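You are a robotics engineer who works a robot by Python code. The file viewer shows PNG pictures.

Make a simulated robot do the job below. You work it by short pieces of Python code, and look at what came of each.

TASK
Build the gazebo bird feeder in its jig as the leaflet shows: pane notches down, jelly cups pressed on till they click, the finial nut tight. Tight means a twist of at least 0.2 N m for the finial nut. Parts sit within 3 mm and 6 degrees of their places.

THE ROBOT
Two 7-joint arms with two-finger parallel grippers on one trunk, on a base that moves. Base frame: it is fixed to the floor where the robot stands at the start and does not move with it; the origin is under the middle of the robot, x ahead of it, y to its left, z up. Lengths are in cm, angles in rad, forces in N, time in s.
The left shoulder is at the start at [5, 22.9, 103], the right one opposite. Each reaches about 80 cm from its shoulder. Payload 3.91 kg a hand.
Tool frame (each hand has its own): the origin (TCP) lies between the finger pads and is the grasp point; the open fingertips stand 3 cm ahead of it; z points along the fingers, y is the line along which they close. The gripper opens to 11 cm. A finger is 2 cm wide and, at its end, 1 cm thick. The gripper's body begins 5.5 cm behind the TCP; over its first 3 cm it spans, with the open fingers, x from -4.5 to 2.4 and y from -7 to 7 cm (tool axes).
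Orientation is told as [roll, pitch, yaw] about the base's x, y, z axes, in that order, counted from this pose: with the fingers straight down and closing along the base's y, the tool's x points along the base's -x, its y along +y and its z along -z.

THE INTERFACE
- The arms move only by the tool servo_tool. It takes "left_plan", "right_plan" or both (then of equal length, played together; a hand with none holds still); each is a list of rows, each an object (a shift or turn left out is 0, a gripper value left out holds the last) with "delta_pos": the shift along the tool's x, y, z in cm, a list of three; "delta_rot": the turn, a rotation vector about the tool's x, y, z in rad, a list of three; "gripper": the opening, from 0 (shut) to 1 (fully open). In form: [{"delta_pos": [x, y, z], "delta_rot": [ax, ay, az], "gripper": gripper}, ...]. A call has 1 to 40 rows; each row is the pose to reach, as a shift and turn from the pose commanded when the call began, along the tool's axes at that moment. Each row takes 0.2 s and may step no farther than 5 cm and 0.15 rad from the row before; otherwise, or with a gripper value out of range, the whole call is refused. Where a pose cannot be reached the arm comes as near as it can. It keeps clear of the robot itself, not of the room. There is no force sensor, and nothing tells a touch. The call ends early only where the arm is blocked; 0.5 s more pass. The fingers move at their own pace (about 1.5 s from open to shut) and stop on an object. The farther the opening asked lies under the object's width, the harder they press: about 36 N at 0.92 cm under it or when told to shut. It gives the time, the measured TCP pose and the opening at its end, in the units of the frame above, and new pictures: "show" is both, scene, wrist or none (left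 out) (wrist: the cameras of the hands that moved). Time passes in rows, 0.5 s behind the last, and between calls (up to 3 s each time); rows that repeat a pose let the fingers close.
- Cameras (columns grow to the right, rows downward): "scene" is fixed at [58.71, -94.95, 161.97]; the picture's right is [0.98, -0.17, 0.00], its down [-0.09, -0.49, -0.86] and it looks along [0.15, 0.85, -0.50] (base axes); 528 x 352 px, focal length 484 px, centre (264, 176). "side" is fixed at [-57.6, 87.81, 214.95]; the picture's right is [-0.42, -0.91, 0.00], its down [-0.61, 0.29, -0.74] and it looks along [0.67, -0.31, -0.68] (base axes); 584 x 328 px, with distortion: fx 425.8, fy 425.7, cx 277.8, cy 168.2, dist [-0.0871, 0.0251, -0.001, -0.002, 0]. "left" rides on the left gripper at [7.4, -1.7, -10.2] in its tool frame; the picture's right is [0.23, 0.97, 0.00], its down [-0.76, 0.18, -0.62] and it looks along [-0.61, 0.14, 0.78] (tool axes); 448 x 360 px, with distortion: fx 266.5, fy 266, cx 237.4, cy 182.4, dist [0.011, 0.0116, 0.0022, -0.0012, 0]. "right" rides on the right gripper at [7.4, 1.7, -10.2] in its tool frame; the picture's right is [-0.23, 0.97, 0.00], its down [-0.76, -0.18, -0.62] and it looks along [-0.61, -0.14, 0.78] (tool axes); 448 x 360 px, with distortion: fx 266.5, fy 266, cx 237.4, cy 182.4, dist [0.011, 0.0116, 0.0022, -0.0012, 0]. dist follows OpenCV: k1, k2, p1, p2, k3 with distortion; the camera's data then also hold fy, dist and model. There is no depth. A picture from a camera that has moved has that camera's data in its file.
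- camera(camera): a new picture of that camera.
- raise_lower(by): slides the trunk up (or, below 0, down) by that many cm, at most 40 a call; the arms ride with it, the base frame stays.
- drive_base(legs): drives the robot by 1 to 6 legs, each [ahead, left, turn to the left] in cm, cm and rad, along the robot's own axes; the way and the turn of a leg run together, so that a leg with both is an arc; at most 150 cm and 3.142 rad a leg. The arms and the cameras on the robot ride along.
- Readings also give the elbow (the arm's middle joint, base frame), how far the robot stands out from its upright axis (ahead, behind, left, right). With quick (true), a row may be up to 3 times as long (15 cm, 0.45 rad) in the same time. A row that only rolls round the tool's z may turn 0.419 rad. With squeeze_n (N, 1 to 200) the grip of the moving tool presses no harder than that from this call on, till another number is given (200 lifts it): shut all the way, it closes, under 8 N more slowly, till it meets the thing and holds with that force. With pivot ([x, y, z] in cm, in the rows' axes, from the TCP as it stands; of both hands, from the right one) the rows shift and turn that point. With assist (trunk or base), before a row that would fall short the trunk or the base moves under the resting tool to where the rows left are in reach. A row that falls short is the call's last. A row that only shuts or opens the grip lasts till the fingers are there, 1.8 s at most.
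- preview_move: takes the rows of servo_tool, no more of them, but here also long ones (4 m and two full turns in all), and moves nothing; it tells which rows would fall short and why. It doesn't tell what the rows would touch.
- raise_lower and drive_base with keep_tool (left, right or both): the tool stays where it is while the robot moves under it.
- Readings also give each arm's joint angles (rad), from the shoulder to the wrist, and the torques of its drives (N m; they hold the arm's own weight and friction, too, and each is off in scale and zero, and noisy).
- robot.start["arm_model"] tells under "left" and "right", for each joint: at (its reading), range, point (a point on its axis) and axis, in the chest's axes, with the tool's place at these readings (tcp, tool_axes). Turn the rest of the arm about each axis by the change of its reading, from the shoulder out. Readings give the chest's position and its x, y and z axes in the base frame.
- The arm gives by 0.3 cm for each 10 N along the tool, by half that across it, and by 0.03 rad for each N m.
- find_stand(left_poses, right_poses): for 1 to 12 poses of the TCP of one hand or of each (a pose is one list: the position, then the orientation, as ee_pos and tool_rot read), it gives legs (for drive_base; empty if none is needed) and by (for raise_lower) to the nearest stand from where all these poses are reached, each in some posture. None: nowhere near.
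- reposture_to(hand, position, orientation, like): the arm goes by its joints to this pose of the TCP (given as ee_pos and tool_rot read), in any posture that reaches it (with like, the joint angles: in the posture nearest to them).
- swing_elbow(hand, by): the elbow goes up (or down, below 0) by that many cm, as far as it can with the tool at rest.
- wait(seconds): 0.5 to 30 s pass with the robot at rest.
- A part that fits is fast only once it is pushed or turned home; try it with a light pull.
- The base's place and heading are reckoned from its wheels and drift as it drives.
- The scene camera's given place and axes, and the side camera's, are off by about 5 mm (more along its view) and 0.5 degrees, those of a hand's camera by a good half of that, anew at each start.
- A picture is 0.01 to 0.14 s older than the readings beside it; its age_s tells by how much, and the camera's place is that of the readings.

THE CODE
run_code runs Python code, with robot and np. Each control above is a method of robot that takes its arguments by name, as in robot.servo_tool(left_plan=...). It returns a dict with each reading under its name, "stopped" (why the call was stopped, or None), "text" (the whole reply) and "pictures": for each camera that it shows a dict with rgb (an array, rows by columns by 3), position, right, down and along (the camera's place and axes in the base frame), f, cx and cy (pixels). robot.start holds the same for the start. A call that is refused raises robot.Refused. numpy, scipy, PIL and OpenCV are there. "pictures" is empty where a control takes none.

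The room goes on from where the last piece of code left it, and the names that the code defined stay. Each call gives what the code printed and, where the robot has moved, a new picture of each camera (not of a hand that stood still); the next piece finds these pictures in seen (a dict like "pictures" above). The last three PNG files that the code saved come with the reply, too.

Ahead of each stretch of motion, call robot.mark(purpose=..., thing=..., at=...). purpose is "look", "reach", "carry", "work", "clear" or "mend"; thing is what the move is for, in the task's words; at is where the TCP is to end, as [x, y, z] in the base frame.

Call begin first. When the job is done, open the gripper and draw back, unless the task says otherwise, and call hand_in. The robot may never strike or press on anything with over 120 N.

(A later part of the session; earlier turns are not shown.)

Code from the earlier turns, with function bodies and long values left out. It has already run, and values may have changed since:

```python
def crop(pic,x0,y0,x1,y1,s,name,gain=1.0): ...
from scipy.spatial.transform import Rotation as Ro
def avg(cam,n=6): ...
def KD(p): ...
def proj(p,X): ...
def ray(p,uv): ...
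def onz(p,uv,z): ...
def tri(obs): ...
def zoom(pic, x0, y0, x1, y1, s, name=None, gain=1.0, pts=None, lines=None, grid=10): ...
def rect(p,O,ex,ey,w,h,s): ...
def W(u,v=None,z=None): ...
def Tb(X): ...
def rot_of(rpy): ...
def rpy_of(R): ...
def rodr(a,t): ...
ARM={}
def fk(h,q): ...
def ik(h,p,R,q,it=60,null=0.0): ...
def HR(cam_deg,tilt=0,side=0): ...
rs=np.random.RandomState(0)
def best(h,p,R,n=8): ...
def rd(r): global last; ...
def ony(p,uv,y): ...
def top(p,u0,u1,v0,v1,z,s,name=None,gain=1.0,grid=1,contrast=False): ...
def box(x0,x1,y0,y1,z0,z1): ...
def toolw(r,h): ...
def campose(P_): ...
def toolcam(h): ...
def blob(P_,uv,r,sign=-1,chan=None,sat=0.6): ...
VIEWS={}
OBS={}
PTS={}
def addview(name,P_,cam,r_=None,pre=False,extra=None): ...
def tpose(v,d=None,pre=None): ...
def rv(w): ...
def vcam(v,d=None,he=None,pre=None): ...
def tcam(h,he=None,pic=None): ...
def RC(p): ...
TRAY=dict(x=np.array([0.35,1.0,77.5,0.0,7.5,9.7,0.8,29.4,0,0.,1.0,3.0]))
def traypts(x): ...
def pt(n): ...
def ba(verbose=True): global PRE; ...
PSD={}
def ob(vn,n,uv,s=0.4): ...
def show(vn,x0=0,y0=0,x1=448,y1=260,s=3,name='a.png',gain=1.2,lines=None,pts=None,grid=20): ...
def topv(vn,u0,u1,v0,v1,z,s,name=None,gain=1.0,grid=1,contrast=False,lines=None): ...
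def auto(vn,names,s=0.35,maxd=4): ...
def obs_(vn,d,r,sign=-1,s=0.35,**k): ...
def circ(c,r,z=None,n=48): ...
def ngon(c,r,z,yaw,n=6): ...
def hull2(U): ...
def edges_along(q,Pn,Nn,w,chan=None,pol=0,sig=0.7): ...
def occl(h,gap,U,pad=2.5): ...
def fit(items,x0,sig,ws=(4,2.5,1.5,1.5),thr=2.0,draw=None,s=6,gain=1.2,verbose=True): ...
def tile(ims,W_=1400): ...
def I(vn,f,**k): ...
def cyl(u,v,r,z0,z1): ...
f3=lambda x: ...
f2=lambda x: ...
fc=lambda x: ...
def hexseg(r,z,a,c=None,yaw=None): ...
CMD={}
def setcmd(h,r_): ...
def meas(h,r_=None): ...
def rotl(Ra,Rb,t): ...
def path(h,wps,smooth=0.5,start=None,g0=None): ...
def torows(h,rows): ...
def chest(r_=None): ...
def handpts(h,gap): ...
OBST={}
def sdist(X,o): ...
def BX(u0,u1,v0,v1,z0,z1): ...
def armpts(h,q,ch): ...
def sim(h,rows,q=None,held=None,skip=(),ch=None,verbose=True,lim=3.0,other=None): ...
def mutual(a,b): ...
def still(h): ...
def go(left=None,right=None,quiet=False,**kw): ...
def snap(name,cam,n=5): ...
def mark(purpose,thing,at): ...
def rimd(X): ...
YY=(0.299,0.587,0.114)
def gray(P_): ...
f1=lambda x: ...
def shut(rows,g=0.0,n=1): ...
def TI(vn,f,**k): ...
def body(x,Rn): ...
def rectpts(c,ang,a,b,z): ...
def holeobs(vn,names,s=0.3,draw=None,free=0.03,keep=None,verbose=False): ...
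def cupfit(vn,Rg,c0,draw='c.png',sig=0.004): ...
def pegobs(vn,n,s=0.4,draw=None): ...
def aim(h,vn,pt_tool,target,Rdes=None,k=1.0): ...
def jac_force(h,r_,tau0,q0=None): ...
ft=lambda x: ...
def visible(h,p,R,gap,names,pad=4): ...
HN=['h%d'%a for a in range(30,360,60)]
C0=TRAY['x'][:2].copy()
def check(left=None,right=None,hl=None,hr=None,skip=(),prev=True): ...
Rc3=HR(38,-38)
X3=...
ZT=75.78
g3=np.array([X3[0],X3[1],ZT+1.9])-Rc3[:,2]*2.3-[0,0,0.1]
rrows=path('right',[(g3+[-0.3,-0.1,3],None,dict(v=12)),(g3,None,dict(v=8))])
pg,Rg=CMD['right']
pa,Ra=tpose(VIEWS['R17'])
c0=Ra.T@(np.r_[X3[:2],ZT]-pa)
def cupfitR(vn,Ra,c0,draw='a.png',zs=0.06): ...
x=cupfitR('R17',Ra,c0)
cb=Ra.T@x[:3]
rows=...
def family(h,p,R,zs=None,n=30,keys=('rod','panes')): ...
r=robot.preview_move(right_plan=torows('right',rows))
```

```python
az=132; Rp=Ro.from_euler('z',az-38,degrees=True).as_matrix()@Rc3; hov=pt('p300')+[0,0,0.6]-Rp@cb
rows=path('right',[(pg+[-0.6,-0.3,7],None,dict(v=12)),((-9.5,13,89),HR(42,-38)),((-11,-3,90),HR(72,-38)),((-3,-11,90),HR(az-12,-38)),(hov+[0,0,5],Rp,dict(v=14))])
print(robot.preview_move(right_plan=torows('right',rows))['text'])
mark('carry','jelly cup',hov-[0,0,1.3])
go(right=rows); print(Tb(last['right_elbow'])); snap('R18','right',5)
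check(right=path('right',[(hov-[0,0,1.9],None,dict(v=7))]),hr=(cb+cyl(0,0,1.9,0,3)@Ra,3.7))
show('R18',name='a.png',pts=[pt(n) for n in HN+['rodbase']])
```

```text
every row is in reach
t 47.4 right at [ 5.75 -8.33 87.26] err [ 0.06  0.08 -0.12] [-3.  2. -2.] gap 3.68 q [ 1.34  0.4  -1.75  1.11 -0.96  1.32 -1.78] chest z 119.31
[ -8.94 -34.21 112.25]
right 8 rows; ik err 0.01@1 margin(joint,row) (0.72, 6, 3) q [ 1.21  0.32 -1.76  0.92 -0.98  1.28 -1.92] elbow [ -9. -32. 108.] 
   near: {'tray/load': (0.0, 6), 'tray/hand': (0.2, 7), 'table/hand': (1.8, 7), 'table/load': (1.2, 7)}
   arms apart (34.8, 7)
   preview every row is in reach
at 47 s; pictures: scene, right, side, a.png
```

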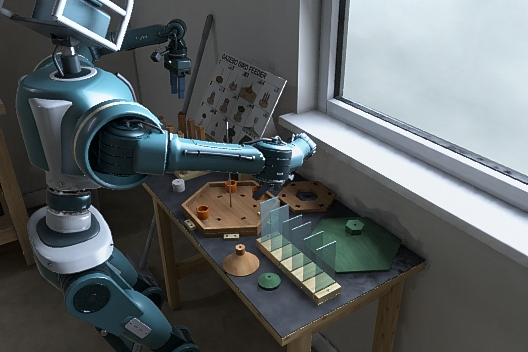

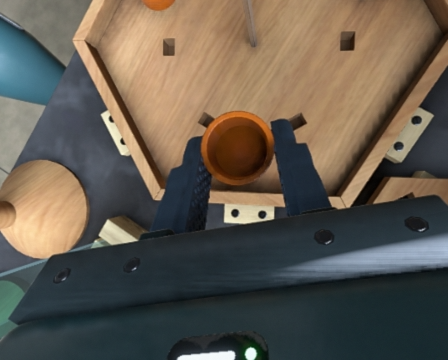

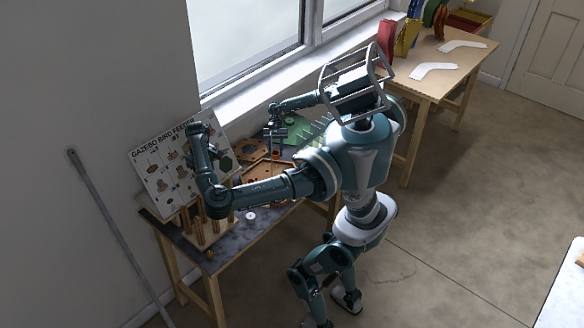

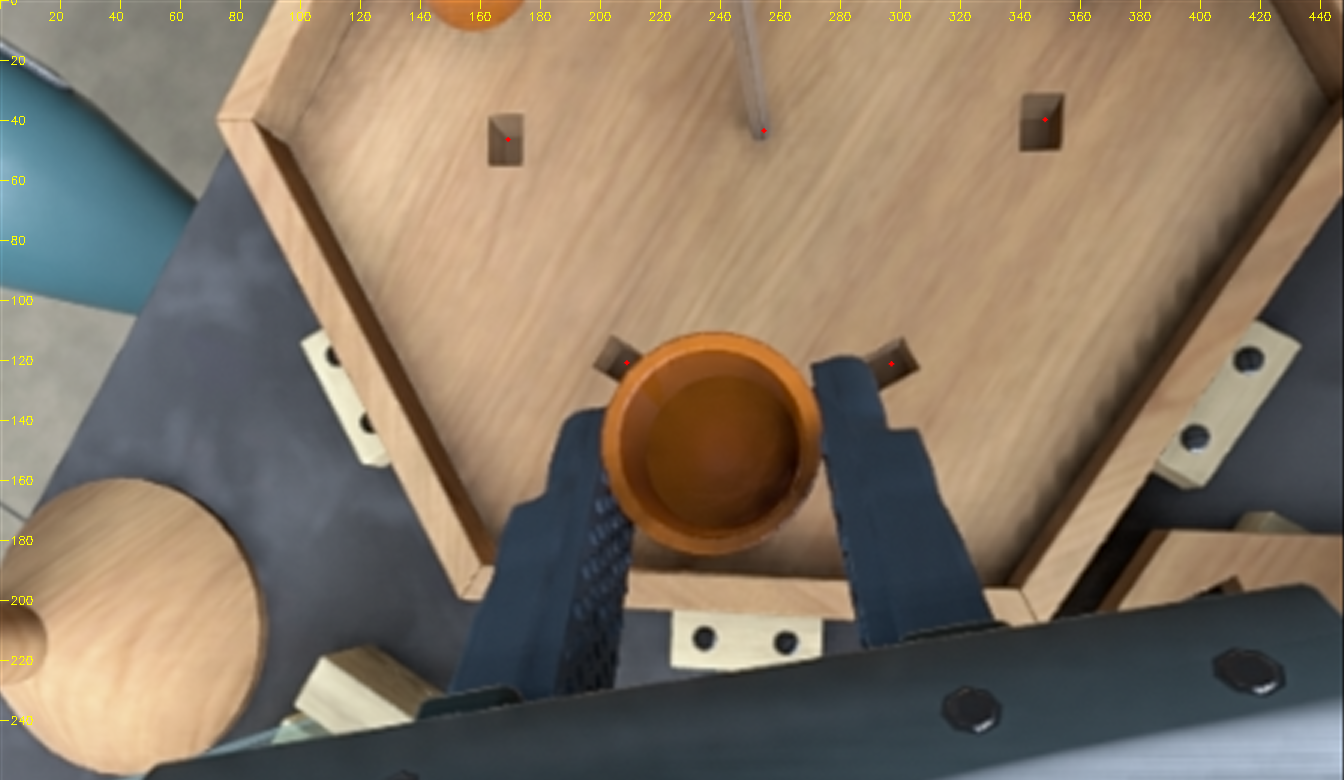

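```python
holeobs('R18',['h210','h30'],0.25)
obs_('R18',dict(j3=(416.3,119.7),j4=(398.3,145.7),j5=(235,212.5),j6=(262,214)),0,s=0.5)
obs_('R2',dict(j3=(311.7,100.5),j4=(299,103),j5=(242,84),j6=(233.3,74.8)),0,s=0.5)
ba()
x=cupfitR('R18',Ra,cb); cb=Ra.T@x[:3]; print(cb)
p,R=tpose(VIEWS['R18']); print(p-CMD['right'][0],p+R@cb-pt('p300'),R@Ra.T@[0,0,1]*1000)
pn,Rn=aim('right','R18',cb,pt('p300')+[0,0,0.5])
go(right=path('right',[(pn,None,dict(v=8))])); snap('R19','right',5)
show('R19',name='b.png',pts=[pt(n) for n in HN+['j3','j4','j5','j6']])
```

```text
rms 0.46
left [ 0.08 -0.02  0.15  0.87 -0.96 -2.37] +- [0.03 0.03 0.05 1.12 1.34 1.34]
right [ 0.22 -0.12 -0.32 -2.76  3.06 -2.68] +- [0.03 0.03 0.06 1.3  1.41 1.41]
scene [ 0.34  0.19 -0.3   9.29  7.04  0.92] +- [0.38 0.42 0.53 3.29 3.02 2.49]
side [ 0.35 -0.22 -0.96  3.43  0.9   3.65] +- [0.7  0.7  0.82 4.08 4.1  3.45]
pre [-0.026, 0.153, -0.001]
tray [-0.112, 1.102, 77.596, -0.007, 7.498, 9.791, 0.675, 29.017, 0.035, -0.026, 0.983, 3.0] 
  +- [0.028, 0.025, 0.054, 0.001, 0.012, 0.025, 0.049, 0.123, 0.043, 0.042, 0.013, 0.042]
R2 {'j5': [-2.8, 0.3], 'j6': [2.7, -0.3]}
fit [1.058, 0.856, -3.51, 1.905, 1.585] +- [0.006, 0.012, 0.057, 0.009, 0.009] n/mad [(99, 0.17), (106, 0.26)]
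[-1.08 -0.04  3.6 ]
[ 0.09  0.18 -0.08] [0.12 0.16 5.52] [  6.49   6.79 999.96]
t 48.8 right at [ 5.46 -8.44 82.34] err [-0.11  0.13 -0.02] [-6.  1. -1.] gap 3.68 q [ 1.27  0.35 -1.79  1.   -0.95  1.27 -1.87] chest z 118.99
at 49 s; pictures: scene, right, side, a.png, b.png
```

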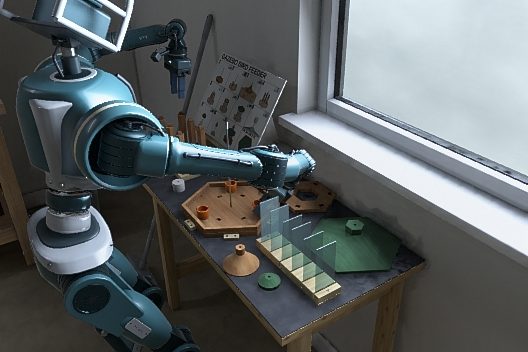

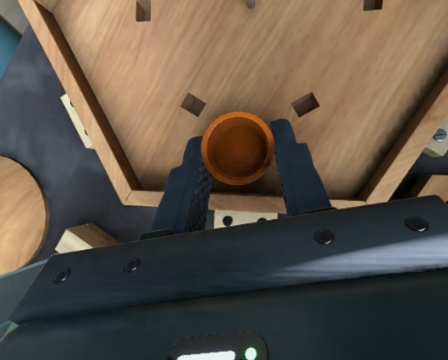

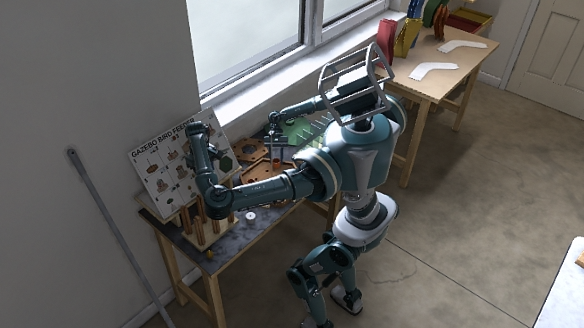

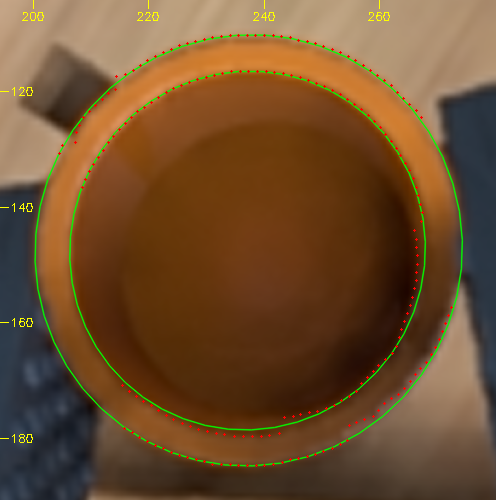

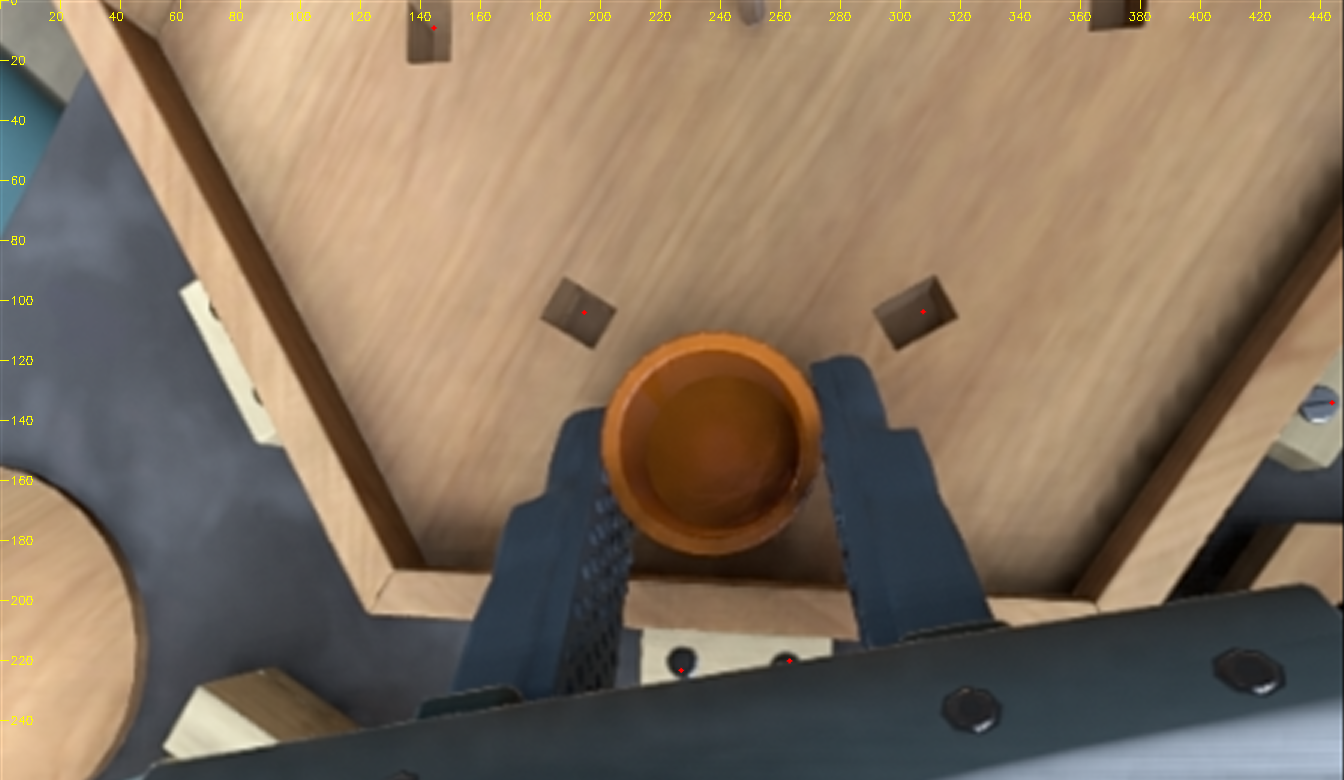

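```python
OBS['R2']['j5'],OBS['R2']['j6']=OBS['R2']['j6'],OBS['R2']['j5']
for n in ('j5','j6'): PTS.pop(n)
holeobs('R19',['h270','h330'],0.25); obs_('R19',dict(j5=(227.3,220.3),j4=(439.5,134.3)),0,s=0.6); ba()
p,R=tpose(VIEWS['R19']); print(p-CMD['right'][0],p+R@cb-pt('p300'))
ZF=TRAY['x'][2]; tau0=last['right_joint torques']
pn,Rn=aim('right','R19',cb,np.r_[pt('p300')[:2],ZF]); dz=np.array([np.cos(np.radians(132))*0.14,np.sin(np.radians(132))*0.14,-0.5])
mark('work','jelly cup',pn)
go(right=path('right',[(pn+[0,0,0.95],None,dict(v=1.2)),(pn,None,dict(v=2)),(pn+dz,None,dict(v=2))],smooth=0.3)); snap('R20','right',5)
holeobs('R20',['h270','h330'],0.25); ba(False); x=cupfitR('R20',Ra,cb)
p,R=tpose(VIEWS['R20']); print(p-CMD['right'][0],p+R@Ra.T@x[:3]-np.r_[pt('p300')[:2],ZF],jac_force('right',last,tau0))
```

```text
rms 0.44
left [ 0.08 -0.01  0.14  1.04 -1.   -1.65] +- [0.03 0.03 0.05 1.11 1.33 1.28]
right [ 0.21 -0.1  -0.34 -2.5   3.58 -2.13] +- [0.03 0.03 0.05 1.27 1.4  1.37]
scene [ 0.28  0.21 -0.26  9.18  7.29  0.41] +- [0.37 0.42 0.53 3.29 3.02 2.47]
side [ 0.38 -0.19 -0.93  3.48  0.96  3.19] +- [0.7  0.7  0.82 4.08 4.1  3.44]
pre [-0.031, 0.163, -0.001]
tray [-0.13, 1.092, 77.604, -0.008, 7.497, 9.791, 0.674, 29.035, 0.037, -0.025, 0.984, 2.994] 
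  +- [0.025, 0.024, 0.051, 0.001, 0.011, 0.025, 0.049, 0.123, 0.043, 0.042, 0.013, 0.041]
[ 0.08  0.14 -0.02] [ 0.01 -0.03  0.56]
t 50.4 right at [ 5.56 -8.54 81.05] err [ 0.09 -0.1   0.42] [-0. -0.  3.] gap 3.68 q [ 1.24  0.33 -1.78  0.95 -0.95  1.28 -1.91] chest z 118.87
fit [1.043, 0.829, -3.511, 1.888, 1.607] +- [0.005, 0.011, 0.057, 0.009, 0.009] n/mad [(98, 0.11), (103, 0.19)]
[0.13 0.01 0.41] [-0.   -0.01 -0.07] [  8.27   5.6  -15.2 ]
at 50 s; pictures: scene, right, side, a.png
```

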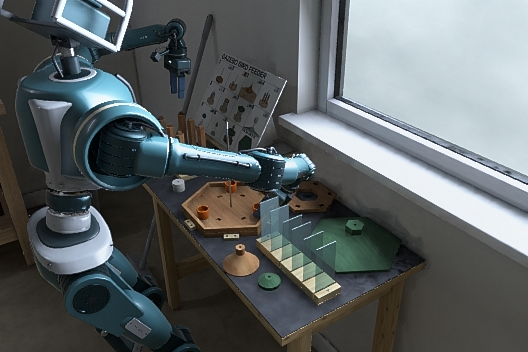

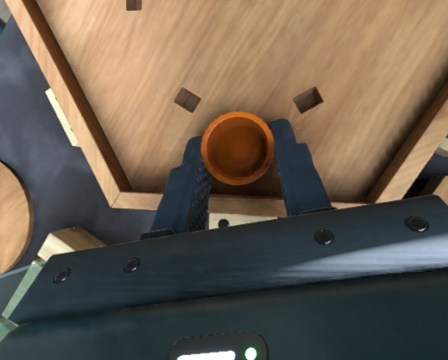

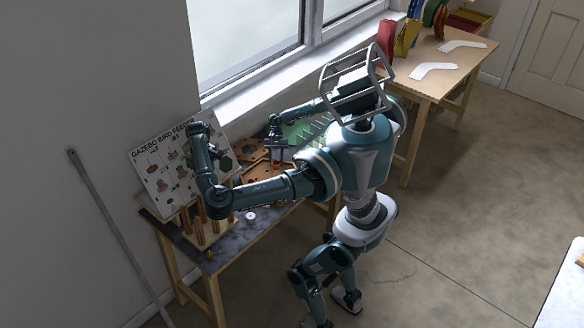

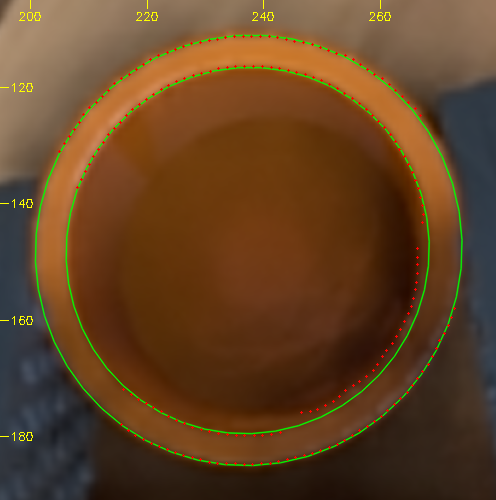

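```python
go(right=path('right',[(pn+[0.03,-0.03,0.15],None,dict(v=2))],smooth=0.2)); snap('R21','right',4); holeobs('R21',['h270','h330'],0.25); print(jac_force('right',last,tau0))
mark('clear','jelly cup',pn+[0,0,7])
go(right=[(CMD['right'][0],CMD['right'][1],5.2/11)]); snap('R22','right',4); holeobs('R22',['h270','h330'],0.25); ba(False)
for vn in ('R20','R21','R22'): print(OBS[vn],tpose(VIEWS[vn])[0])
OBST['cupC']=('cyl',*pt('p300')[:2],1.9,77,80.6)
fsk=lambda x:np.vstack([circ(x,x[2],ZT),circ(x,x[2],ZT+x[3]),circ(x,x[4],ZT+x[5])])
fkn=lambda x:cyl(x[0],x[1],x[4],ZT+x[5],ZT+x[6])
its=[I(v,fsk) for v in ('S','R1','R18','R19','R2')]+[I(v,fkn) for v in ('S','R1','R18')]
CONE=fit(its,[-11,-22.65,5,0.2,1.2,4,6.1],[.5,.5,.5,.2,.3,.5,.5],draw=('a.png',450)); print(PTS['cone'])
```

```text
t 51.1 right at [ 5.57 -8.54 81.05] err [-0.03  0.03 -0.23] [-2. -1.  4.] gap 3.66 q [ 1.24  0.34 -1.78  0.96 -0.96  1.27 -1.9 ] chest z 118.85
[ 2.61 -0.77  0.34]
t 52.0 right at [ 5.68 -8.54 81.29] err [0.08 0.03 0.01] [-2. -1.  4.] gap 5.13 q [ 1.25  0.34 -1.78  0.96 -0.96  1.27 -1.9 ] chest z 118.88
{'h270': array([186.8 ,  99.69,   0.25]), 'h330': array([307.46,  99.63,   0.25])} [ 5.61 -8.45 81.03]
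{'h270': array([186.76,  99.76,   0.25]), 'h330': array([307.49,  99.54,   0.25])} [ 5.61 -8.44 81.04]
{'h270': array([187.33,  99.11,   0.25]), 'h330': array([306.45,  98.66,   0.25])} [ 5.71 -8.53 81.3 ]
fit [-11.196, -22.652, 4.896, 0.403, 1.208, 3.868, 6.26] +- [0.021, 0.019, 0.021, 0.053, 0.027, 0.04, 0.086] n/mad [(54, 1.02), (57, 0.72), (127, 0.38), (80, 0.68), (23, 1.11), (24, 0.46), (30, 0.42), (29, 0.14)]
[-11.05 -22.54  81.87]
at 52 s; pictures: scene, right, side, a.png
```

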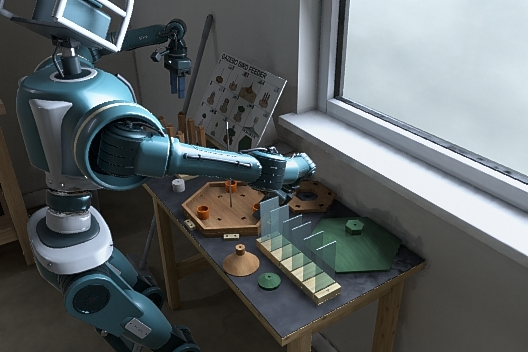

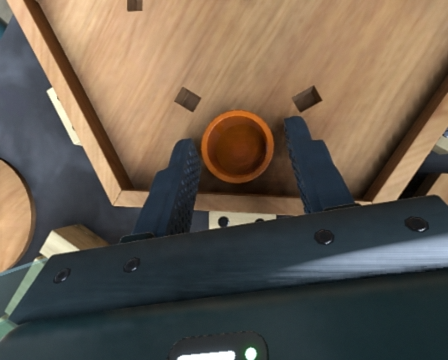

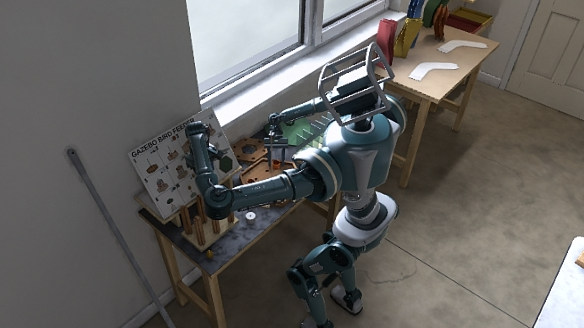

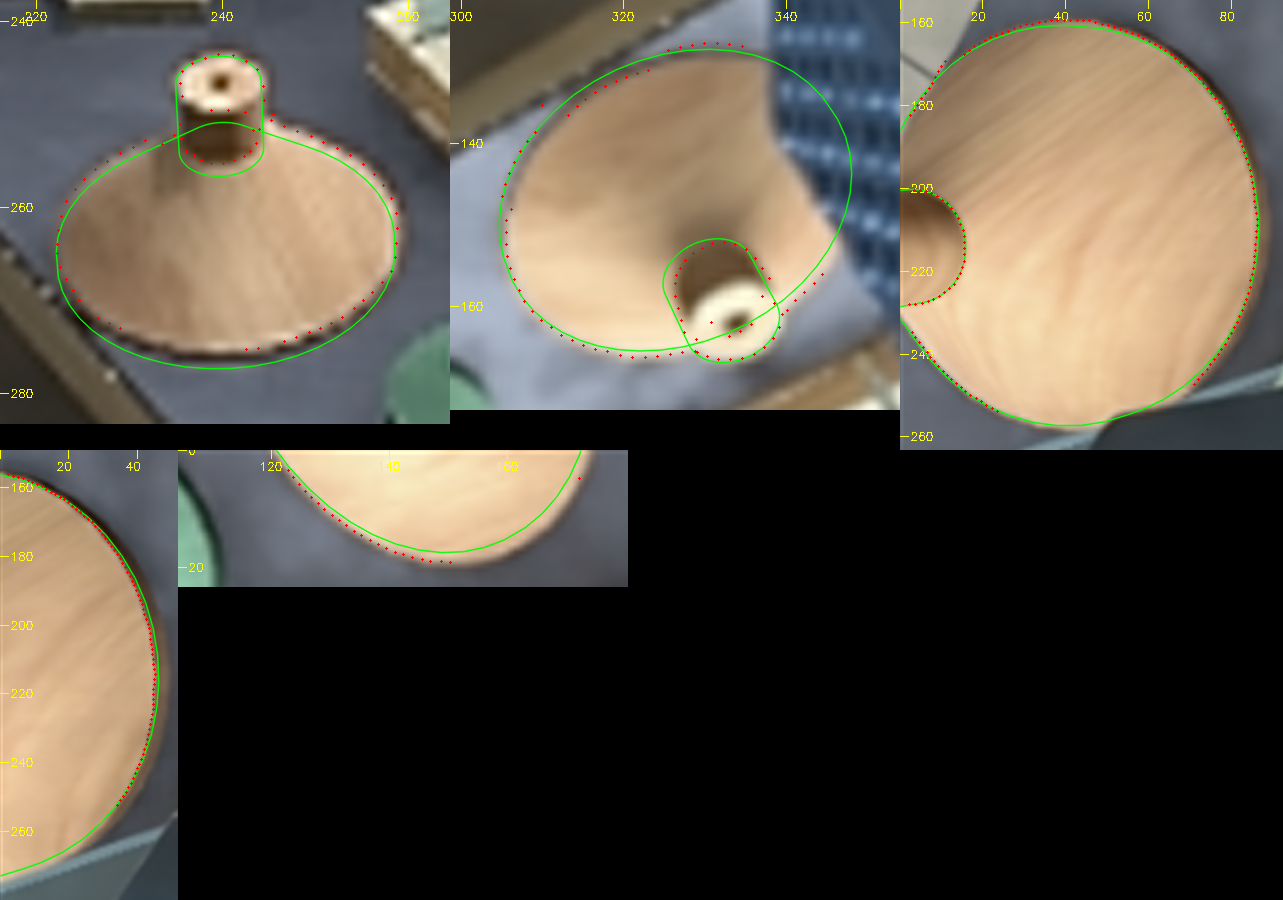

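```python
CN=np.array([-11.08,-22.57]); OBST['cone']=('cyl',*CN,1.2,75,81.9)
def coned(c,z0):
    def f(X):
        r=np.hypot(X[:,0]-c[0],X[:,1]-c[1]); z=X[:,2]-z0; return np.maximum((r+z-5.3)/1.414,np.maximum(r-5,z-4.1))
    return ('f',f)
OBST['cone2']=coned(CN,ZT)
def conepts(): return np.vstack([circ((0,0),r,z,24) for r,z in ((5,0),(5,.3),(3,2.2),(1.2,4),(1.2,6.1))])
for az in (60,75):
    Rk=HR(az,-55); gk=np.r_[CN,ZT+5.55]-Rk[:,2]*2.1; print(az)
    rows=path('right',[(pn+[0,0,5],None,dict(v=12)),((0,-13,94),HR(120,-40),dict(gap=4.4)),((-10,-22,94),HR(az+10,-52)),(gk+[-0.5,-1,6],Rk)])
    a,b=check(right=rows); r2=path('right',[(gk,None)],start=rows[-1][:2],g0=0.4); b=sim('right',r2,q=b[-1][0])
    top_=np.r_[C0,107.3+5.55]-Rk[:,2]*2.1
    r3=path('right',[(gk+[0,0,8],None),((-9,-12,113),None),(top_+[0,0,1],None),(top_-[0,0,29.7],None)],start=r2[-1][:2],g0=0); sim('right',r3,q=b[-1][0],held=((np.r_[CN,ZT]+conepts()-gk)@Rk,2.3),skip=('cone','cone2'))
    family('right',top_,Rk); print(); family('right',top_-[0,0,29.7],Rk)
```

```text
60
right 16 rows; ik err 0.01@12 margin(joint,row) (0.23, 4, 13) q [ 1.27  1.62 -2.11  2.26 -0.6   0.19 -1.71] elbow [-38. -55. 118.] 
   near: {'tray/hand': (1.1, 0), 'table/hand': (3.0, 0), 'cupC/hand': (0.6, 0), 'panes/hand': (1.4, 10)}
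   arms apart (34.8, 0)
   preview every row is in reach
right 4 rows; ik err 0.01@2 margin(joint,row) (0.26, 7, 3) q [ 0.93  1.43 -1.92  2.1   0.39  0.15 -2.74] elbow [-33. -54. 115.] 
   near: {'cone/hand': (1.0, 2), 'cone2/hand': (0.8, 3)}
right 23 rows; ik err 6.07@7 margin(joint,row) (0.0, 4, 5) q [ 1.    0.67 -1.73  1.92 -2.86  0.44  0.82] elbow [-16. -41. 105.] 
   near: {'table/load': (0.7, 0), 'panes/load': (2.3, 4), 'krack/load': (2.3, 1), 'cap/load': (2.8, 0), 'rod/load': (0.9, 22), 'rod/hand': (0.9, 22), 'cupA/load': (2.9, 20), 'cupB/load': (2.9, 22), 'cupC/load': (2.9, 20), 'tray/load': (0.3, 22)}
    [-12.0, -38.0, 107.0] {'rod': 20.5, 'panes': 12.2} [1.08, 0.51, -0.81, 2.22, 1.11, -1.33, -2.76]
    [-12.0, -40.0, 110.0] {'rod': 20.5, 'panes': 14.5} [1.18, 0.58, -0.92, 2.22, 1.15, -1.23, -2.71]
    [-14.0, -43.0, 124.0] {'rod': 20.5, 'panes': 27.9} [1.76, 0.75, -1.55, 2.22, 1.26, -0.76, -2.5]
    [-17.0, -41.0, 135.0] {'rod': 20.5, 'panes': 29.8} [2.28, 0.64, -2.11, 2.22, 1.24, -0.35, -2.25]
    [-17.0, -40.0, 136.0] {'rod': 20.5, 'panes': 29.8} [2.33, 0.62, -2.16, 2.22, 1.22, -0.31, -2.2]
    [-21.0, -34.0, 143.0] {'rod': 20.5, 'panes': 29.8} [2.61, 0.38, -2.48, 2.22, -0.51, -0.1, -0.29]
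    [-21.0, -34.0, 144.0] {'rod': 20.5, 'panes': 29.8} [2.63, 0.36, -2.5, 2.22, -0.66, -0.11, -0.14]
    [-12.0, -37.0, 106.0] {'rod': 20.5, 'panes': 11.6} [1.06, 0.49, -0.78, 2.22, -2.04, 1.35, 0.37]
    [-12.0, -40.0, 111.0] {'rod': 20.5, 'panes': 15.8} [1.23, 0.61, -0.98, 2.22, -1.98, 1.17, 0.45]
    [-12.0, -41.0, 112.0] {'rod': 20.5, 'panes': 16.6} [1.27, 0.63, -1.01, 2.22, -1.97, 1.14, 0.47]
    [-12.0, -42.0, 116.0] {'rod': 20.5, 'panes': 20.2} [1.42, 0.69, -1.18, 2.22, -1.93, 1.02, 0.53]
    [-13.0, -43.0, 120.0] {'rod': 20.5, 'panes': 24.5} [1.61, 0.74, -1.39, 2.22, -1.9, 0.87, 0.59]
    [-14.0, -43.0, 124.0] {'rod': 20.5, 'panes': 28.2} [1.78, 0.75, -1.57, 2.22, -1.88, 0.75, 0.65]
    [-15.0, -43.0, 130.0] {'rod': 20.5, 'panes': 29.7} [2.05, 0.72, -1.86, 2.22, -1.86, 0.55, 0.75]
    [-17.0, -41.0, 135.0] {'rod': 20.5, 'panes': 29.8} [2.26, 0.65, -2.09, 2.22, -1.89, 0.37, 0.88]
    [-21.0, -35.0, 143.0] {'rod': 20.5, 'panes': 29.8} [2.6, 0.4, -2.46, 2.22, 2.86, 0.09, 2.6]
    [-21.0, -34.0, 144.0] {'rod': 20.5, 'panes': 29.8} [2.63, 0.36, -2.5, 2.22, 2.49, 0.11, 3.0]

    [-27.0, -37.0, 93.0] {'rod': 12.5, 'panes': 4.5} [0.31, 0.5, -0.88, 1.92, 0.7, -0.76, 2.98]
    [-17.0, -42.0, 103.0] {'rod': 12.5, 'panes': 3.9} [0.91, 0.67, -1.61, 1.92, 0.38, -0.46, -2.49]
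    [-16.0, -41.0, 105.0] {'rod': 12.5, 'panes': 3.9} [1.0, 0.67, -1.72, 1.92, 0.28, -0.44, -2.32]
    [-10.0, -38.0, 113.0] {'rod': 12.5, 'panes': 4.2} [1.39, 0.53, -2.2, 1.92, -0.27, -0.43, -1.46]
    [-8.0, -34.0, 118.0] {'rod': 12.5, 'panes': 4.5} [1.59, 0.36, -2.47, 1.92, -0.55, -0.54, -0.94]
    [-7.0, -31.0, 120.0] {'rod': 12.5, 'panes': 4.7} [1.65, 0.27, -2.57, 1.92, -0.62, -0.6, -0.78]
    [-38.0, -18.0, 88.0] {'rod': 12.5, 'panes': 4.8} [-0.08, -0.17, -0.21, 1.92, -2.58, 1.26, -0.92]
    [-23.0, -40.0, 96.0] {'rod': 12.5, 'panes': 4.2} [0.52, 0.61, -1.15, 1.92, -2.5, 0.63, 0.1]
    [-20.0, -41.0, 100.0] {'rod': 12.5, 'panes': 4.0} [0.72, 0.66, -1.39, 1.92, -2.61, 0.53, 0.36]
    [-16.0, -42.0, 104.0] {'rod': 12.5, 'panes': 3.9} [0.97, 0.67, -1.69, 1.92, -2.83, 0.44, 0.77]
    [-8.0, -33.0, 118.0] {'rod': 12.5, 'panes': 4.6} [1.61, 0.34, -2.5, 1.92, 2.57, 0.56, 2.24]
75
right 14 rows; ik err 0.02@11 margin(joint,row) (0.36, 4, 11) q [ 1.17  1.55 -1.91  2.13 -0.64  0.49 -1.74] elbow [-35. -55. 117.] 
   near: {'tray/hand': (1.1, 0), 'table/hand': (3.0, 0), 'cupC/hand': (0.6, 0), 'panes/hand': (1.8, 9)}
   arms apart (34.8, 0)
   preview every row is in reach
right 4 rows; ik err 0.00@1 margin(joint,row) (0.53, 4, 3) q [ 1.03  1.39 -1.93  1.98 -0.39  0.4  -2.05] elbow [-31. -54. 114.] 
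   near: {'cone/hand': (1.0, 2), 'cone2/hand': (0.8, 3)}
right 23 rows; ik err 0.02@0 margin(joint,row) (0.06, 4, 8) q [ 1.22  0.64 -1.92  1.8  -2.04  0.16  0.02] elbow [-13. -41. 109.] 
   near: {'table/load': (0.7, 0), 'panes/load': (2.4, 4), 'krack/load': (2.3, 1), 'cap/load': (2.8, 0), 'rod/load': (0.9, 22), 'rod/hand': (0.9, 22), 'cupA/load': (2.9, 20), 'cupB/load': (2.9, 22), 'cupC/load': (2.9, 20), 'tray/load': (0.3, 22), 'panes/arm': (1.2, 22)}
    [-15.0, -19.0, 97.0] {'rod': 16.1, 'panes': 7.9} [0.72, -0.14, -0.2, 2.09, 0.93, -1.98, 2.85]
    [-16.0, -43.0, 130.0] {'rod': 20.5, 'panes': 29.0} [2.08, 0.73, -1.94, 2.09, 2.01, -0.42, 3.0]
    [-18.0, -40.0, 137.0] {'rod': 20.5, 'panes': 29.0} [2.36, 0.6, -2.27, 2.09, 2.72, -0.23, 2.41]
    [-14.0, -28.0, 99.0] {'rod': 19.1, 'panes': 7.2} [0.82, 0.17, -0.41, 2.09, -1.98, 1.69, -0.12]
    [-13.0, -35.0, 104.0] {'rod': 20.4, 'panes': 9.6} [0.96, 0.41, -0.62, 2.09, -1.82, 1.42, -0.03]
    [-12.0, -39.0, 108.0] {'rod': 20.5, 'panes': 13.1} [1.1, 0.56, -0.81, 2.09, -1.72, 1.23, 0.01]
    [-13.0, -42.0, 112.0] {'rod': 20.5, 'panes': 17.0} [1.26, 0.66, -1.0, 2.09, -1.64, 1.05, 0.04]
    [-13.0, -44.0, 118.0] {'rod': 20.5, 'panes': 22.8} [1.52, 0.75, -1.31, 2.09, -1.52, 0.83, 0.04]
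    [-14.0, -44.0, 122.0] {'rod': 20.5, 'panes': 26.8} [1.71, 0.77, -1.52, 2.09, -1.42, 0.69, 0.02]
    [-14.0, -44.0, 124.0] {'rod': 20.5, 'panes': 28.1} [1.78, 0.77, -1.6, 2.09, -1.38, 0.64, 0.0]
    [-15.0, -44.0, 128.0] {'rod': 20.5, 'panes': 29.0} [1.96, 0.75, -1.81, 2.09, -1.26, 0.51, -0.06]
    [-17.0, -42.0, 134.0] {'rod': 20.5, 'panes': 29.0} [2.24, 0.66, -2.13, 2.09, -0.85, 0.3, -0.36]
    [-17.0, -41.0, 136.0] {'rod': 20.5, 'panes': 29.0} [2.31, 0.63, -2.21, 2.09, -0.63, 0.25, -0.55]

    [-29.0, -33.0, 90.0] {'rod': 12.5, 'panes': 1.2} [0.24, 0.34, -0.6, 1.8, 1.04, -1.04, 2.38]
    [-14.0, -41.0, 107.0] {'rod': 12.5, 'panes': 1.1} [1.12, 0.66, -1.8, 1.8, 1.21, -0.23, 2.99]
    [-14.0, -41.0, 108.0] {'rod': 12.5, 'panes': 1.1} [1.13, 0.66, -1.81, 1.8, 1.21, -0.22, 3.0]
    [-11.0, -40.0, 112.0] {'rod': 12.5, 'panes': 1.4} [1.35, 0.58, -2.1, 1.8, 0.28, -0.06, -2.2]
    [-34.0, -15.0, 89.0] {'rod': 12.5, 'panes': 1.7} [0.04, -0.29, -0.03, 1.8, -2.51, 1.55, -1.23]
    [-25.0, -37.0, 94.0] {'rod': 12.5, 'panes': 1.0} [0.4, 0.51, -0.86, 1.8, -2.0, 0.83, -0.63]
    [-22.0, -40.0, 98.0] {'rod': 12.5, 'panes': 0.8} [0.6, 0.61, -1.13, 1.8, -1.93, 0.64, -0.51]
    [-20.0, -41.0, 100.0] {'rod': 12.5, 'panes': 0.9} [0.74, 0.65, -1.31, 1.8, -1.9, 0.53, -0.44]
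    [-17.0, -42.0, 104.0] {'rod': 12.5, 'panes': 1.0} [0.95, 0.68, -1.59, 1.8, -1.89, 0.36, -0.31]
    [-14.0, -41.0, 108.0] {'rod': 12.5, 'panes': 1.1} [1.15, 0.65, -1.84, 1.8, -1.96, 0.21, -0.11]
    [-12.0, -40.0, 112.0] {'rod': 12.5, 'panes': 1.3} [1.33, 0.6, -2.07, 1.8, -2.57, 0.07, 0.63]
at 52 s; pictures: scene, side
```

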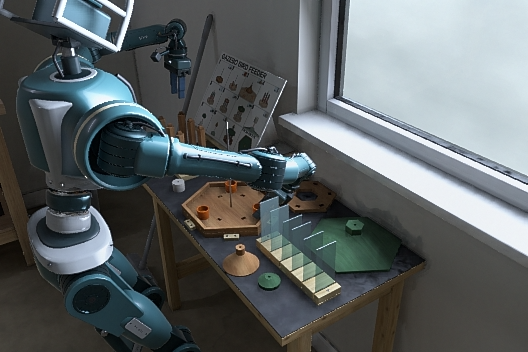

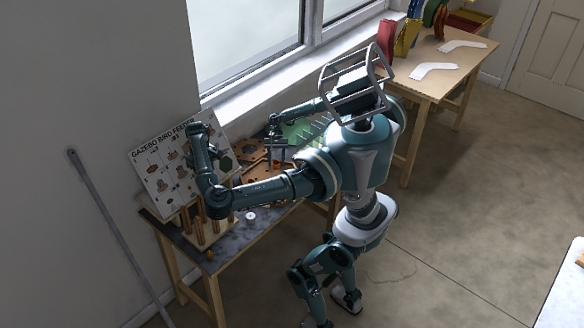

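```python
Rk=HR(85,-55); gk=np.r_[CN,ZT+5.55]-Rk[:,2]*2.1
rows=path('right',[(pn+[0,0,5],None,dict(v=12)),((-1,-12,95),HR(122,-40),dict(gap=4.4)),((-11.5,-20,95),HR(92,-50)),(gk+[-0.3,-0.5,6],Rk)])
a,b=check(right=rows); r2=path('right',[(gk,None)],start=rows[-1][:2],g0=0.4); b=sim('right',r2,q=b[-1][0])
Rt=HR(135,-55); top_=np.r_[C0,107.3+5.55]-Rt[:,2]*2.1
r3=path('right',[(gk+[0,0,8],None),((-9,-16,104),HR(105,-55)),((-5,-7,116),HR(130,-55)),(top_+[0,0,1],Rt),(top_-[0,0,29.7],None)],start=r2[-1][:2],g0=0); sim('right',r3,q=b[-1][0],held=((np.r_[CN,ZT]+conepts()-gk)@Rk,2.3),skip=('cone','cone2'))
mark('reach','cone',gk)
go(right=rows); snap('R23','right',5)
show('R23',name='a.png',pts=[pt(n) for n in ('cone','cap','k1','h210','h270')],lines=[circ(CN,5,ZT+.3),circ(CN,1.2,ZT+6.1)])
```

```text
right 14 rows; ik err 0.01@11 margin(joint,row) (0.34, 4, 10) q [ 1.2   1.48 -1.89  2.04 -0.67  0.66 -1.76] elbow [-33. -54. 117.] 
   near: {'tray/hand': (1.1, 0), 'table/hand': (3.0, 0), 'cupC/hand': (0.6, 0), 'panes/hand': (2.9, 3)}
   arms apart (34.8, 0)
   preview every row is in reach
right 4 rows; ik err 0.02@3 margin(joint,row) (0.62, 4, 3) q [ 1.07  1.34 -1.91  1.9  -0.52  0.58 -1.99] elbow [-30. -53. 114.] 
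   near: {'cone/hand': (1.0, 2), 'cone2/hand': (0.8, 3)}
right 23 rows; ik err 0.01@0 margin(joint,row) (0.36, 4, 5) q [ 1.2   0.23 -1.73  0.95 -0.74  1.35 -1.91] elbow [ -9. -29. 107.] 
   near: {'table/load': (0.7, 0), 'panes/load': (2.4, 4), 'krack/load': (2.3, 0), 'cap/load': (2.8, 0), 'rod/load': (0.9, 22), 'rod/hand': (0.9, 22), 'cupA/load': (2.9, 20), 'cupB/load': (2.9, 20), 'cupC/load': (3.0, 22), 'tray/load': (0.3, 22)}
t 55.1 right at [-11.56 -24.71  88.67] err [-0.03  0.08  0.14] [-1. -5.  3.] gap 4.45 q [ 1.13  1.47 -1.83  2.04 -0.68  0.65 -1.77] chest z 119.2
at 55 s; pictures: scene, right, side, a.png
```

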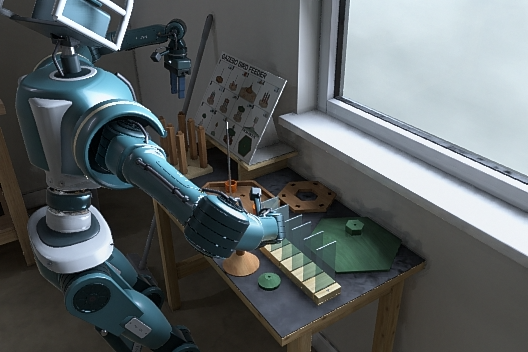

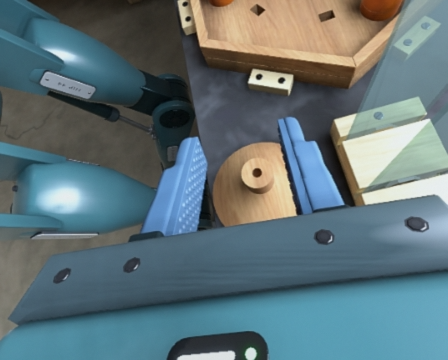

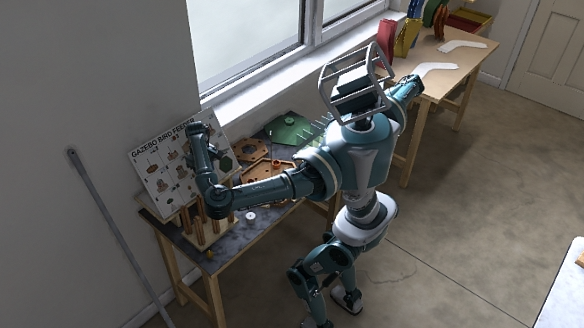

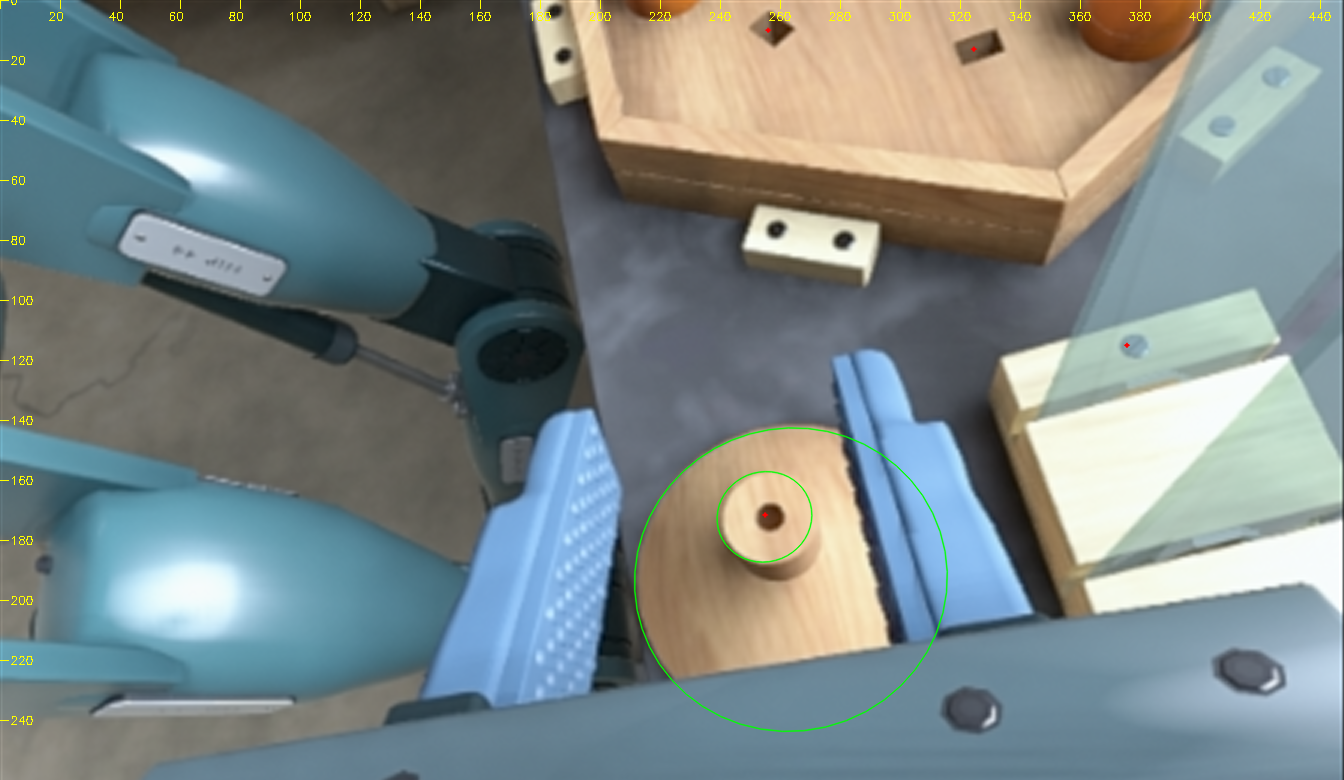

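```python
holeobs('R23',['h210','h270'],0.3); obs_('R23',dict(cone=(256.7,172.3)),7,s=0.3); obs_('R23',dict(k1=(378.3,115.5),j6=(407.5,42),j5=(425.5,25.3),j7=(258.7,76.6),j8=(281.3,80)),0,s=0.5)
obs_('S',dict(j7=(226.5,235.5),j8=(234.7,235.2)),0,s=0.4)
OBS['R23']['j5'],OBS['R23']['j6']=(OBS['R23']['j5'],OBS['R23']['j6']) if PTS['j5'][0]>PTS['j6'][0] else (OBS['R23']['j6'],OBS['R23']['j5'])
ba(); print(PTS['cone'],PSD['cone'])
x=fit([I('R23',lambda x:circ(x,x[2],PTS['cone'][2]),chan=YY,pol=1),I('R23',lambda x:circ(x,x[3],PTS['cone'][2]),chan=YY,pol=-1,thr=1),I('R23',lambda x:circ(x,5,x[4]),thr=3)],[*PTS['cone'][:2],0.36,1.2,ZT+0.3],[.2,.2,.1,.1,.5],ws=(2,1.5,1.5),draw=('a.png',600))
CN=x[:2]; gk,_=aim('right','R23',np.array([0,0,2.1]),np.r_[CN,PTS['cone'][2]-0.55],k=0.7)
rows=path('right',[(gk+[0,0,2.5],None,dict(v=10)),(gk,None,dict(v=7))]); check(right=rows,prev=False)
go(right=shut(rows),squeeze_n=12); snap('R24','right',5); OBST.pop('cone'); OBST.pop('cone2')
show('R24',name='b.png',pts=[pt(n) for n in ('cone','j7','j8','k1')],lines=[circ(CN,5,ZT+.3),circ(CN,1.2,PTS['cone'][2])])
```

```text
rms 0.45
left [ 0.1  -0.02  0.15  0.98 -1.35 -1.82] +- [0.03 0.03 0.05 1.1  1.31 1.16]
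right [ 0.23 -0.08 -0.33 -1.72  2.97 -1.69] +- [0.03 0.03 0.05 1.17 1.3  1.25]
scene [ 0.27 -0.06 -0.32 10.02  6.88  1.07] +- [0.36 0.37 0.49 2.93 2.97 2.19]
side [ 0.29 -0.15 -0.89  3.47  0.78  3.31] +- [0.7  0.69 0.81 4.07 4.08 3.41]
pre [-0.055, 0.151, -0.001]
tray [-0.122, 1.066, 77.574, -0.008, 7.503, 9.799, 0.676, 29.063, 0.031, -0.015, 0.985, 3.011] 
  +- [0.021, 0.022, 0.044, 0.001, 0.01, 0.025, 0.049, 0.12, 0.042, 0.042, 0.013, 0.038]
[-11.03 -22.59  81.85] [0.05 0.06 0.12]
fit [-11.04, -22.594, 0.35, 1.205, 76.283] +- [0.008, 0.008, 0.013, 0.008, 0.029] n/mad [(19, 0.05), (55, 0.06), (83, 0.06)]
right 6 rows; ik err 0.01@0 margin(joint,row) (0.6, 4, 3) q [ 1.    1.34 -1.85  1.88 -0.53  0.59 -1.99] elbow [-30. -53. 114.] 
   near: {'cone/hand': (0.9, 5), 'panes/hand': (2.9, 3), 'cone2/hand': (0.7, 5)}
   arms apart (34.8, 0)
t 58.3 right at [-10.99 -24.35  82.49] err [ 0.14 -0.01  0.02] [-3. -0. -1.] gap 2.35 q [ 1.09  1.33 -1.94  1.89 -0.51  0.58 -1.99] chest z 118.82
at 58 s; pictures: scene, right, side, a.png, b.png
```

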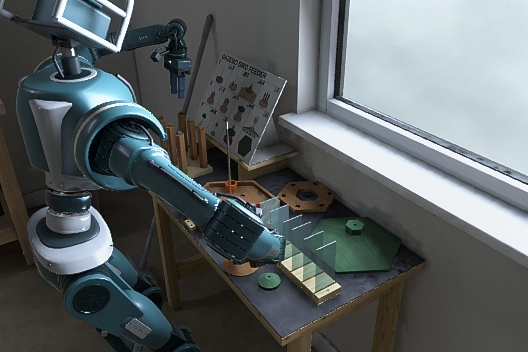

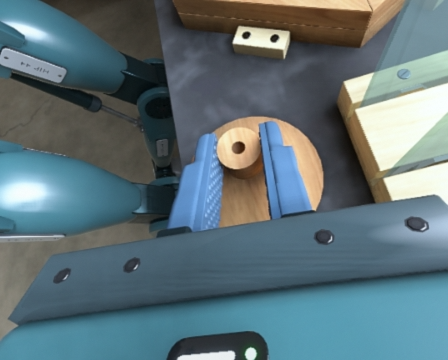

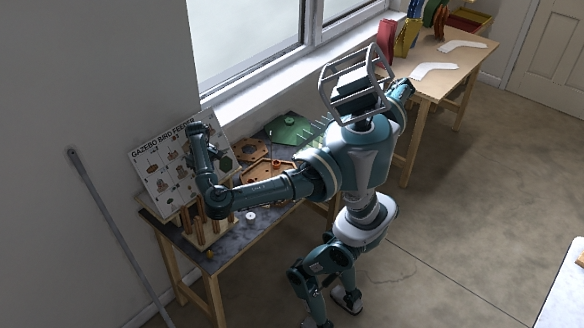

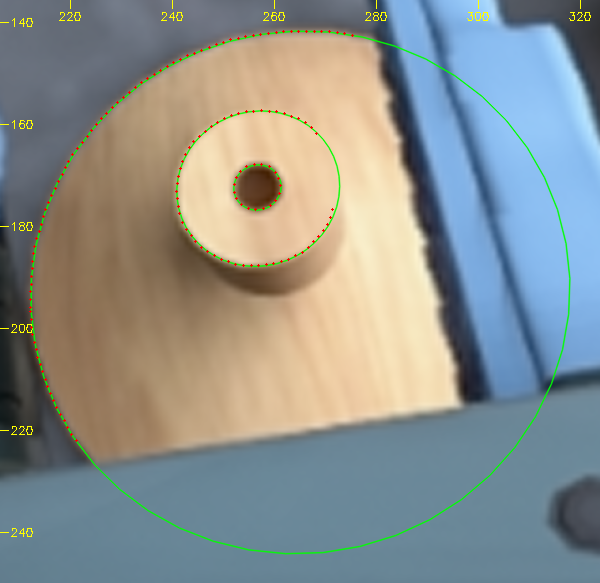

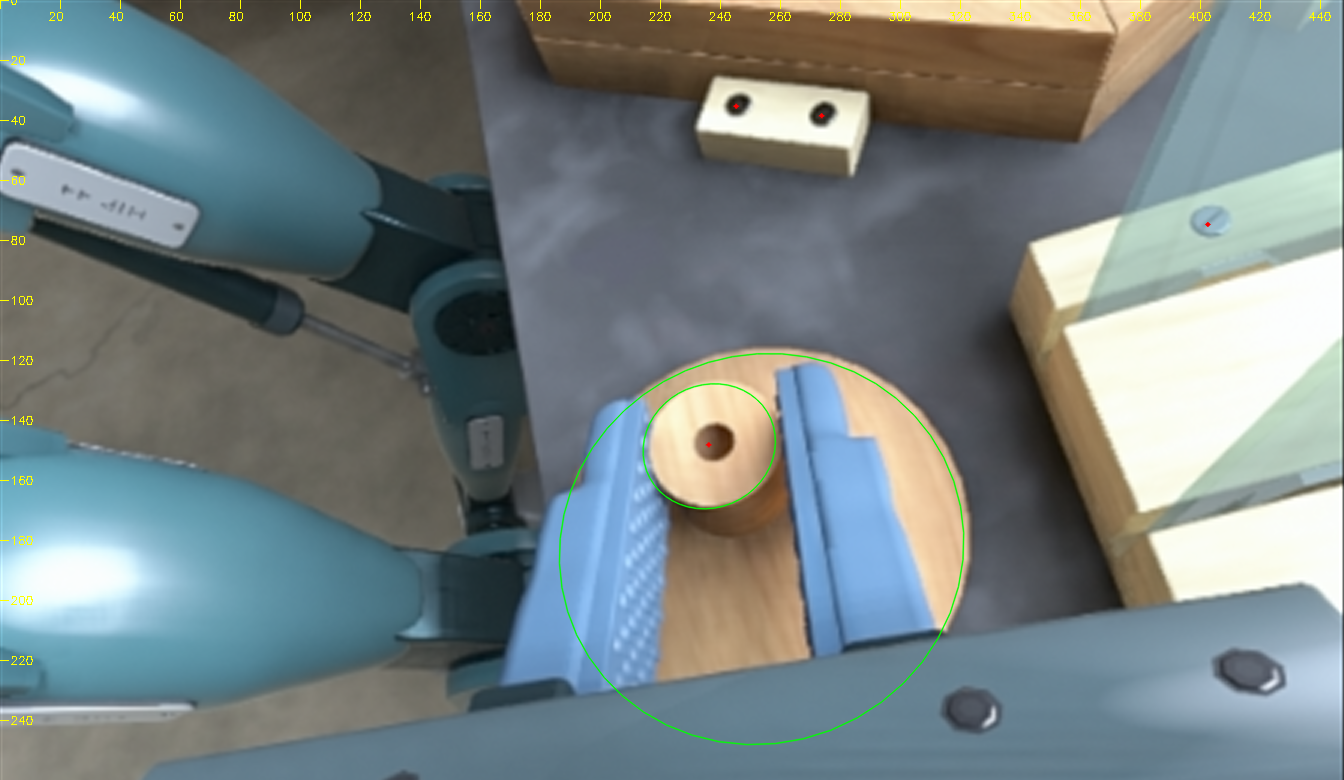

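```python
obs_('R24',dict(j7=(246,34.7),j8=(274,37.7)),6,s=0.4); obs_('R24',dict(k1=(403.7,73.7)),0,s=0.5); ba(False)
pa,Ra=tpose(VIEWS['R24']); pg,Rg=CMD['right']
def conefit(vn,x0,sig,draw='a.png'):
    # x: bottom centre (in upright hand axes), tilt x,y, lip height
    def f(x,X): return (x[:3]+X@rv(np.array([x[3],x[4],0])).T)@Ra
    return fit([TI(vn,lambda x:f(x,circ((0,0),x[6],6.1)),chan=YY,pol=1),TI(vn,lambda x:f(x,circ((0,0),1.2,6.1)),thr=1.5),TI(vn,lambda x:f(x,circ((0,0),x[7],x[5])),thr=3)],x0,sig,ws=(3,2,1.5,1.5),draw=(draw,600))
xk=conefit('R24',np.r_[np.r_[CN,PTS['cone'][2]-6.1]-pa,0,0,0.5,0.35,5],[.2,.2,.1,.002,.002,.3,.05,.05])
kb=Ra.T@xk[:3]
Rt=Ro.from_euler('z',50,degrees=True).as_matrix()@Rg; ZR=pt('rodtop')[2]
stop=pt('rodtop')+[-7,-0.5,1.2]-Rt@kb
rows=path('right',[(pg+[-0.3,0,7],None,dict(v=12)),((-10,-17,102),HR(105,-55)),(stop+[0,-2,0],Rt),(stop,None,dict(v=10))])
check(right=rows,hr=(kb+conepts()@Ra,2.35))
mark('carry','cone',np.r_[C0,ZF]-Rt@kb)
go(right=rows); snap('R25','right',6)
show('R25',name='b.png',pts=[pt(n) for n in HN+['rodtop']])
```

```text
fit [0.148, 1.691, -6.722, 0.0, 0.0, 0.522, 0.357, 4.99] +- [0.011, 0.026, 0.049, 0.002, 0.002, 0.055, 0.008, 0.024] n/mad [(27, 0.03), (52, 0.06), (112, 0.11)]
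right 15 rows; ik err 0.01@5 margin(joint,row) (0.37, 4, 6) q [ 1.73  0.53 -1.57  1.65 -0.51  1.34 -1.32] elbow [-10. -38. 123.] 
   near: {'table/load': (0.4, 0), 'panes/hand': (2.9, 0), 'panes/load': (2.8, 0), 'krack/load': (2.2, 0), 'cap/load': (2.7, 0), 'rod/load': (2.1, 14)}
   arms apart (28.5, 14)
   preview every row is in reach
t 61.6 right at [ -5.85  -0.51 114.39] err [ 0.02  0.14 -0.17] [-1.  0.  0.] gap 2.36 q [ 1.72  0.52 -1.56  1.64 -0.52  1.34 -1.31] chest z 118.68
at 62 s; pictures: scene, right, side, a.png, b.png
```

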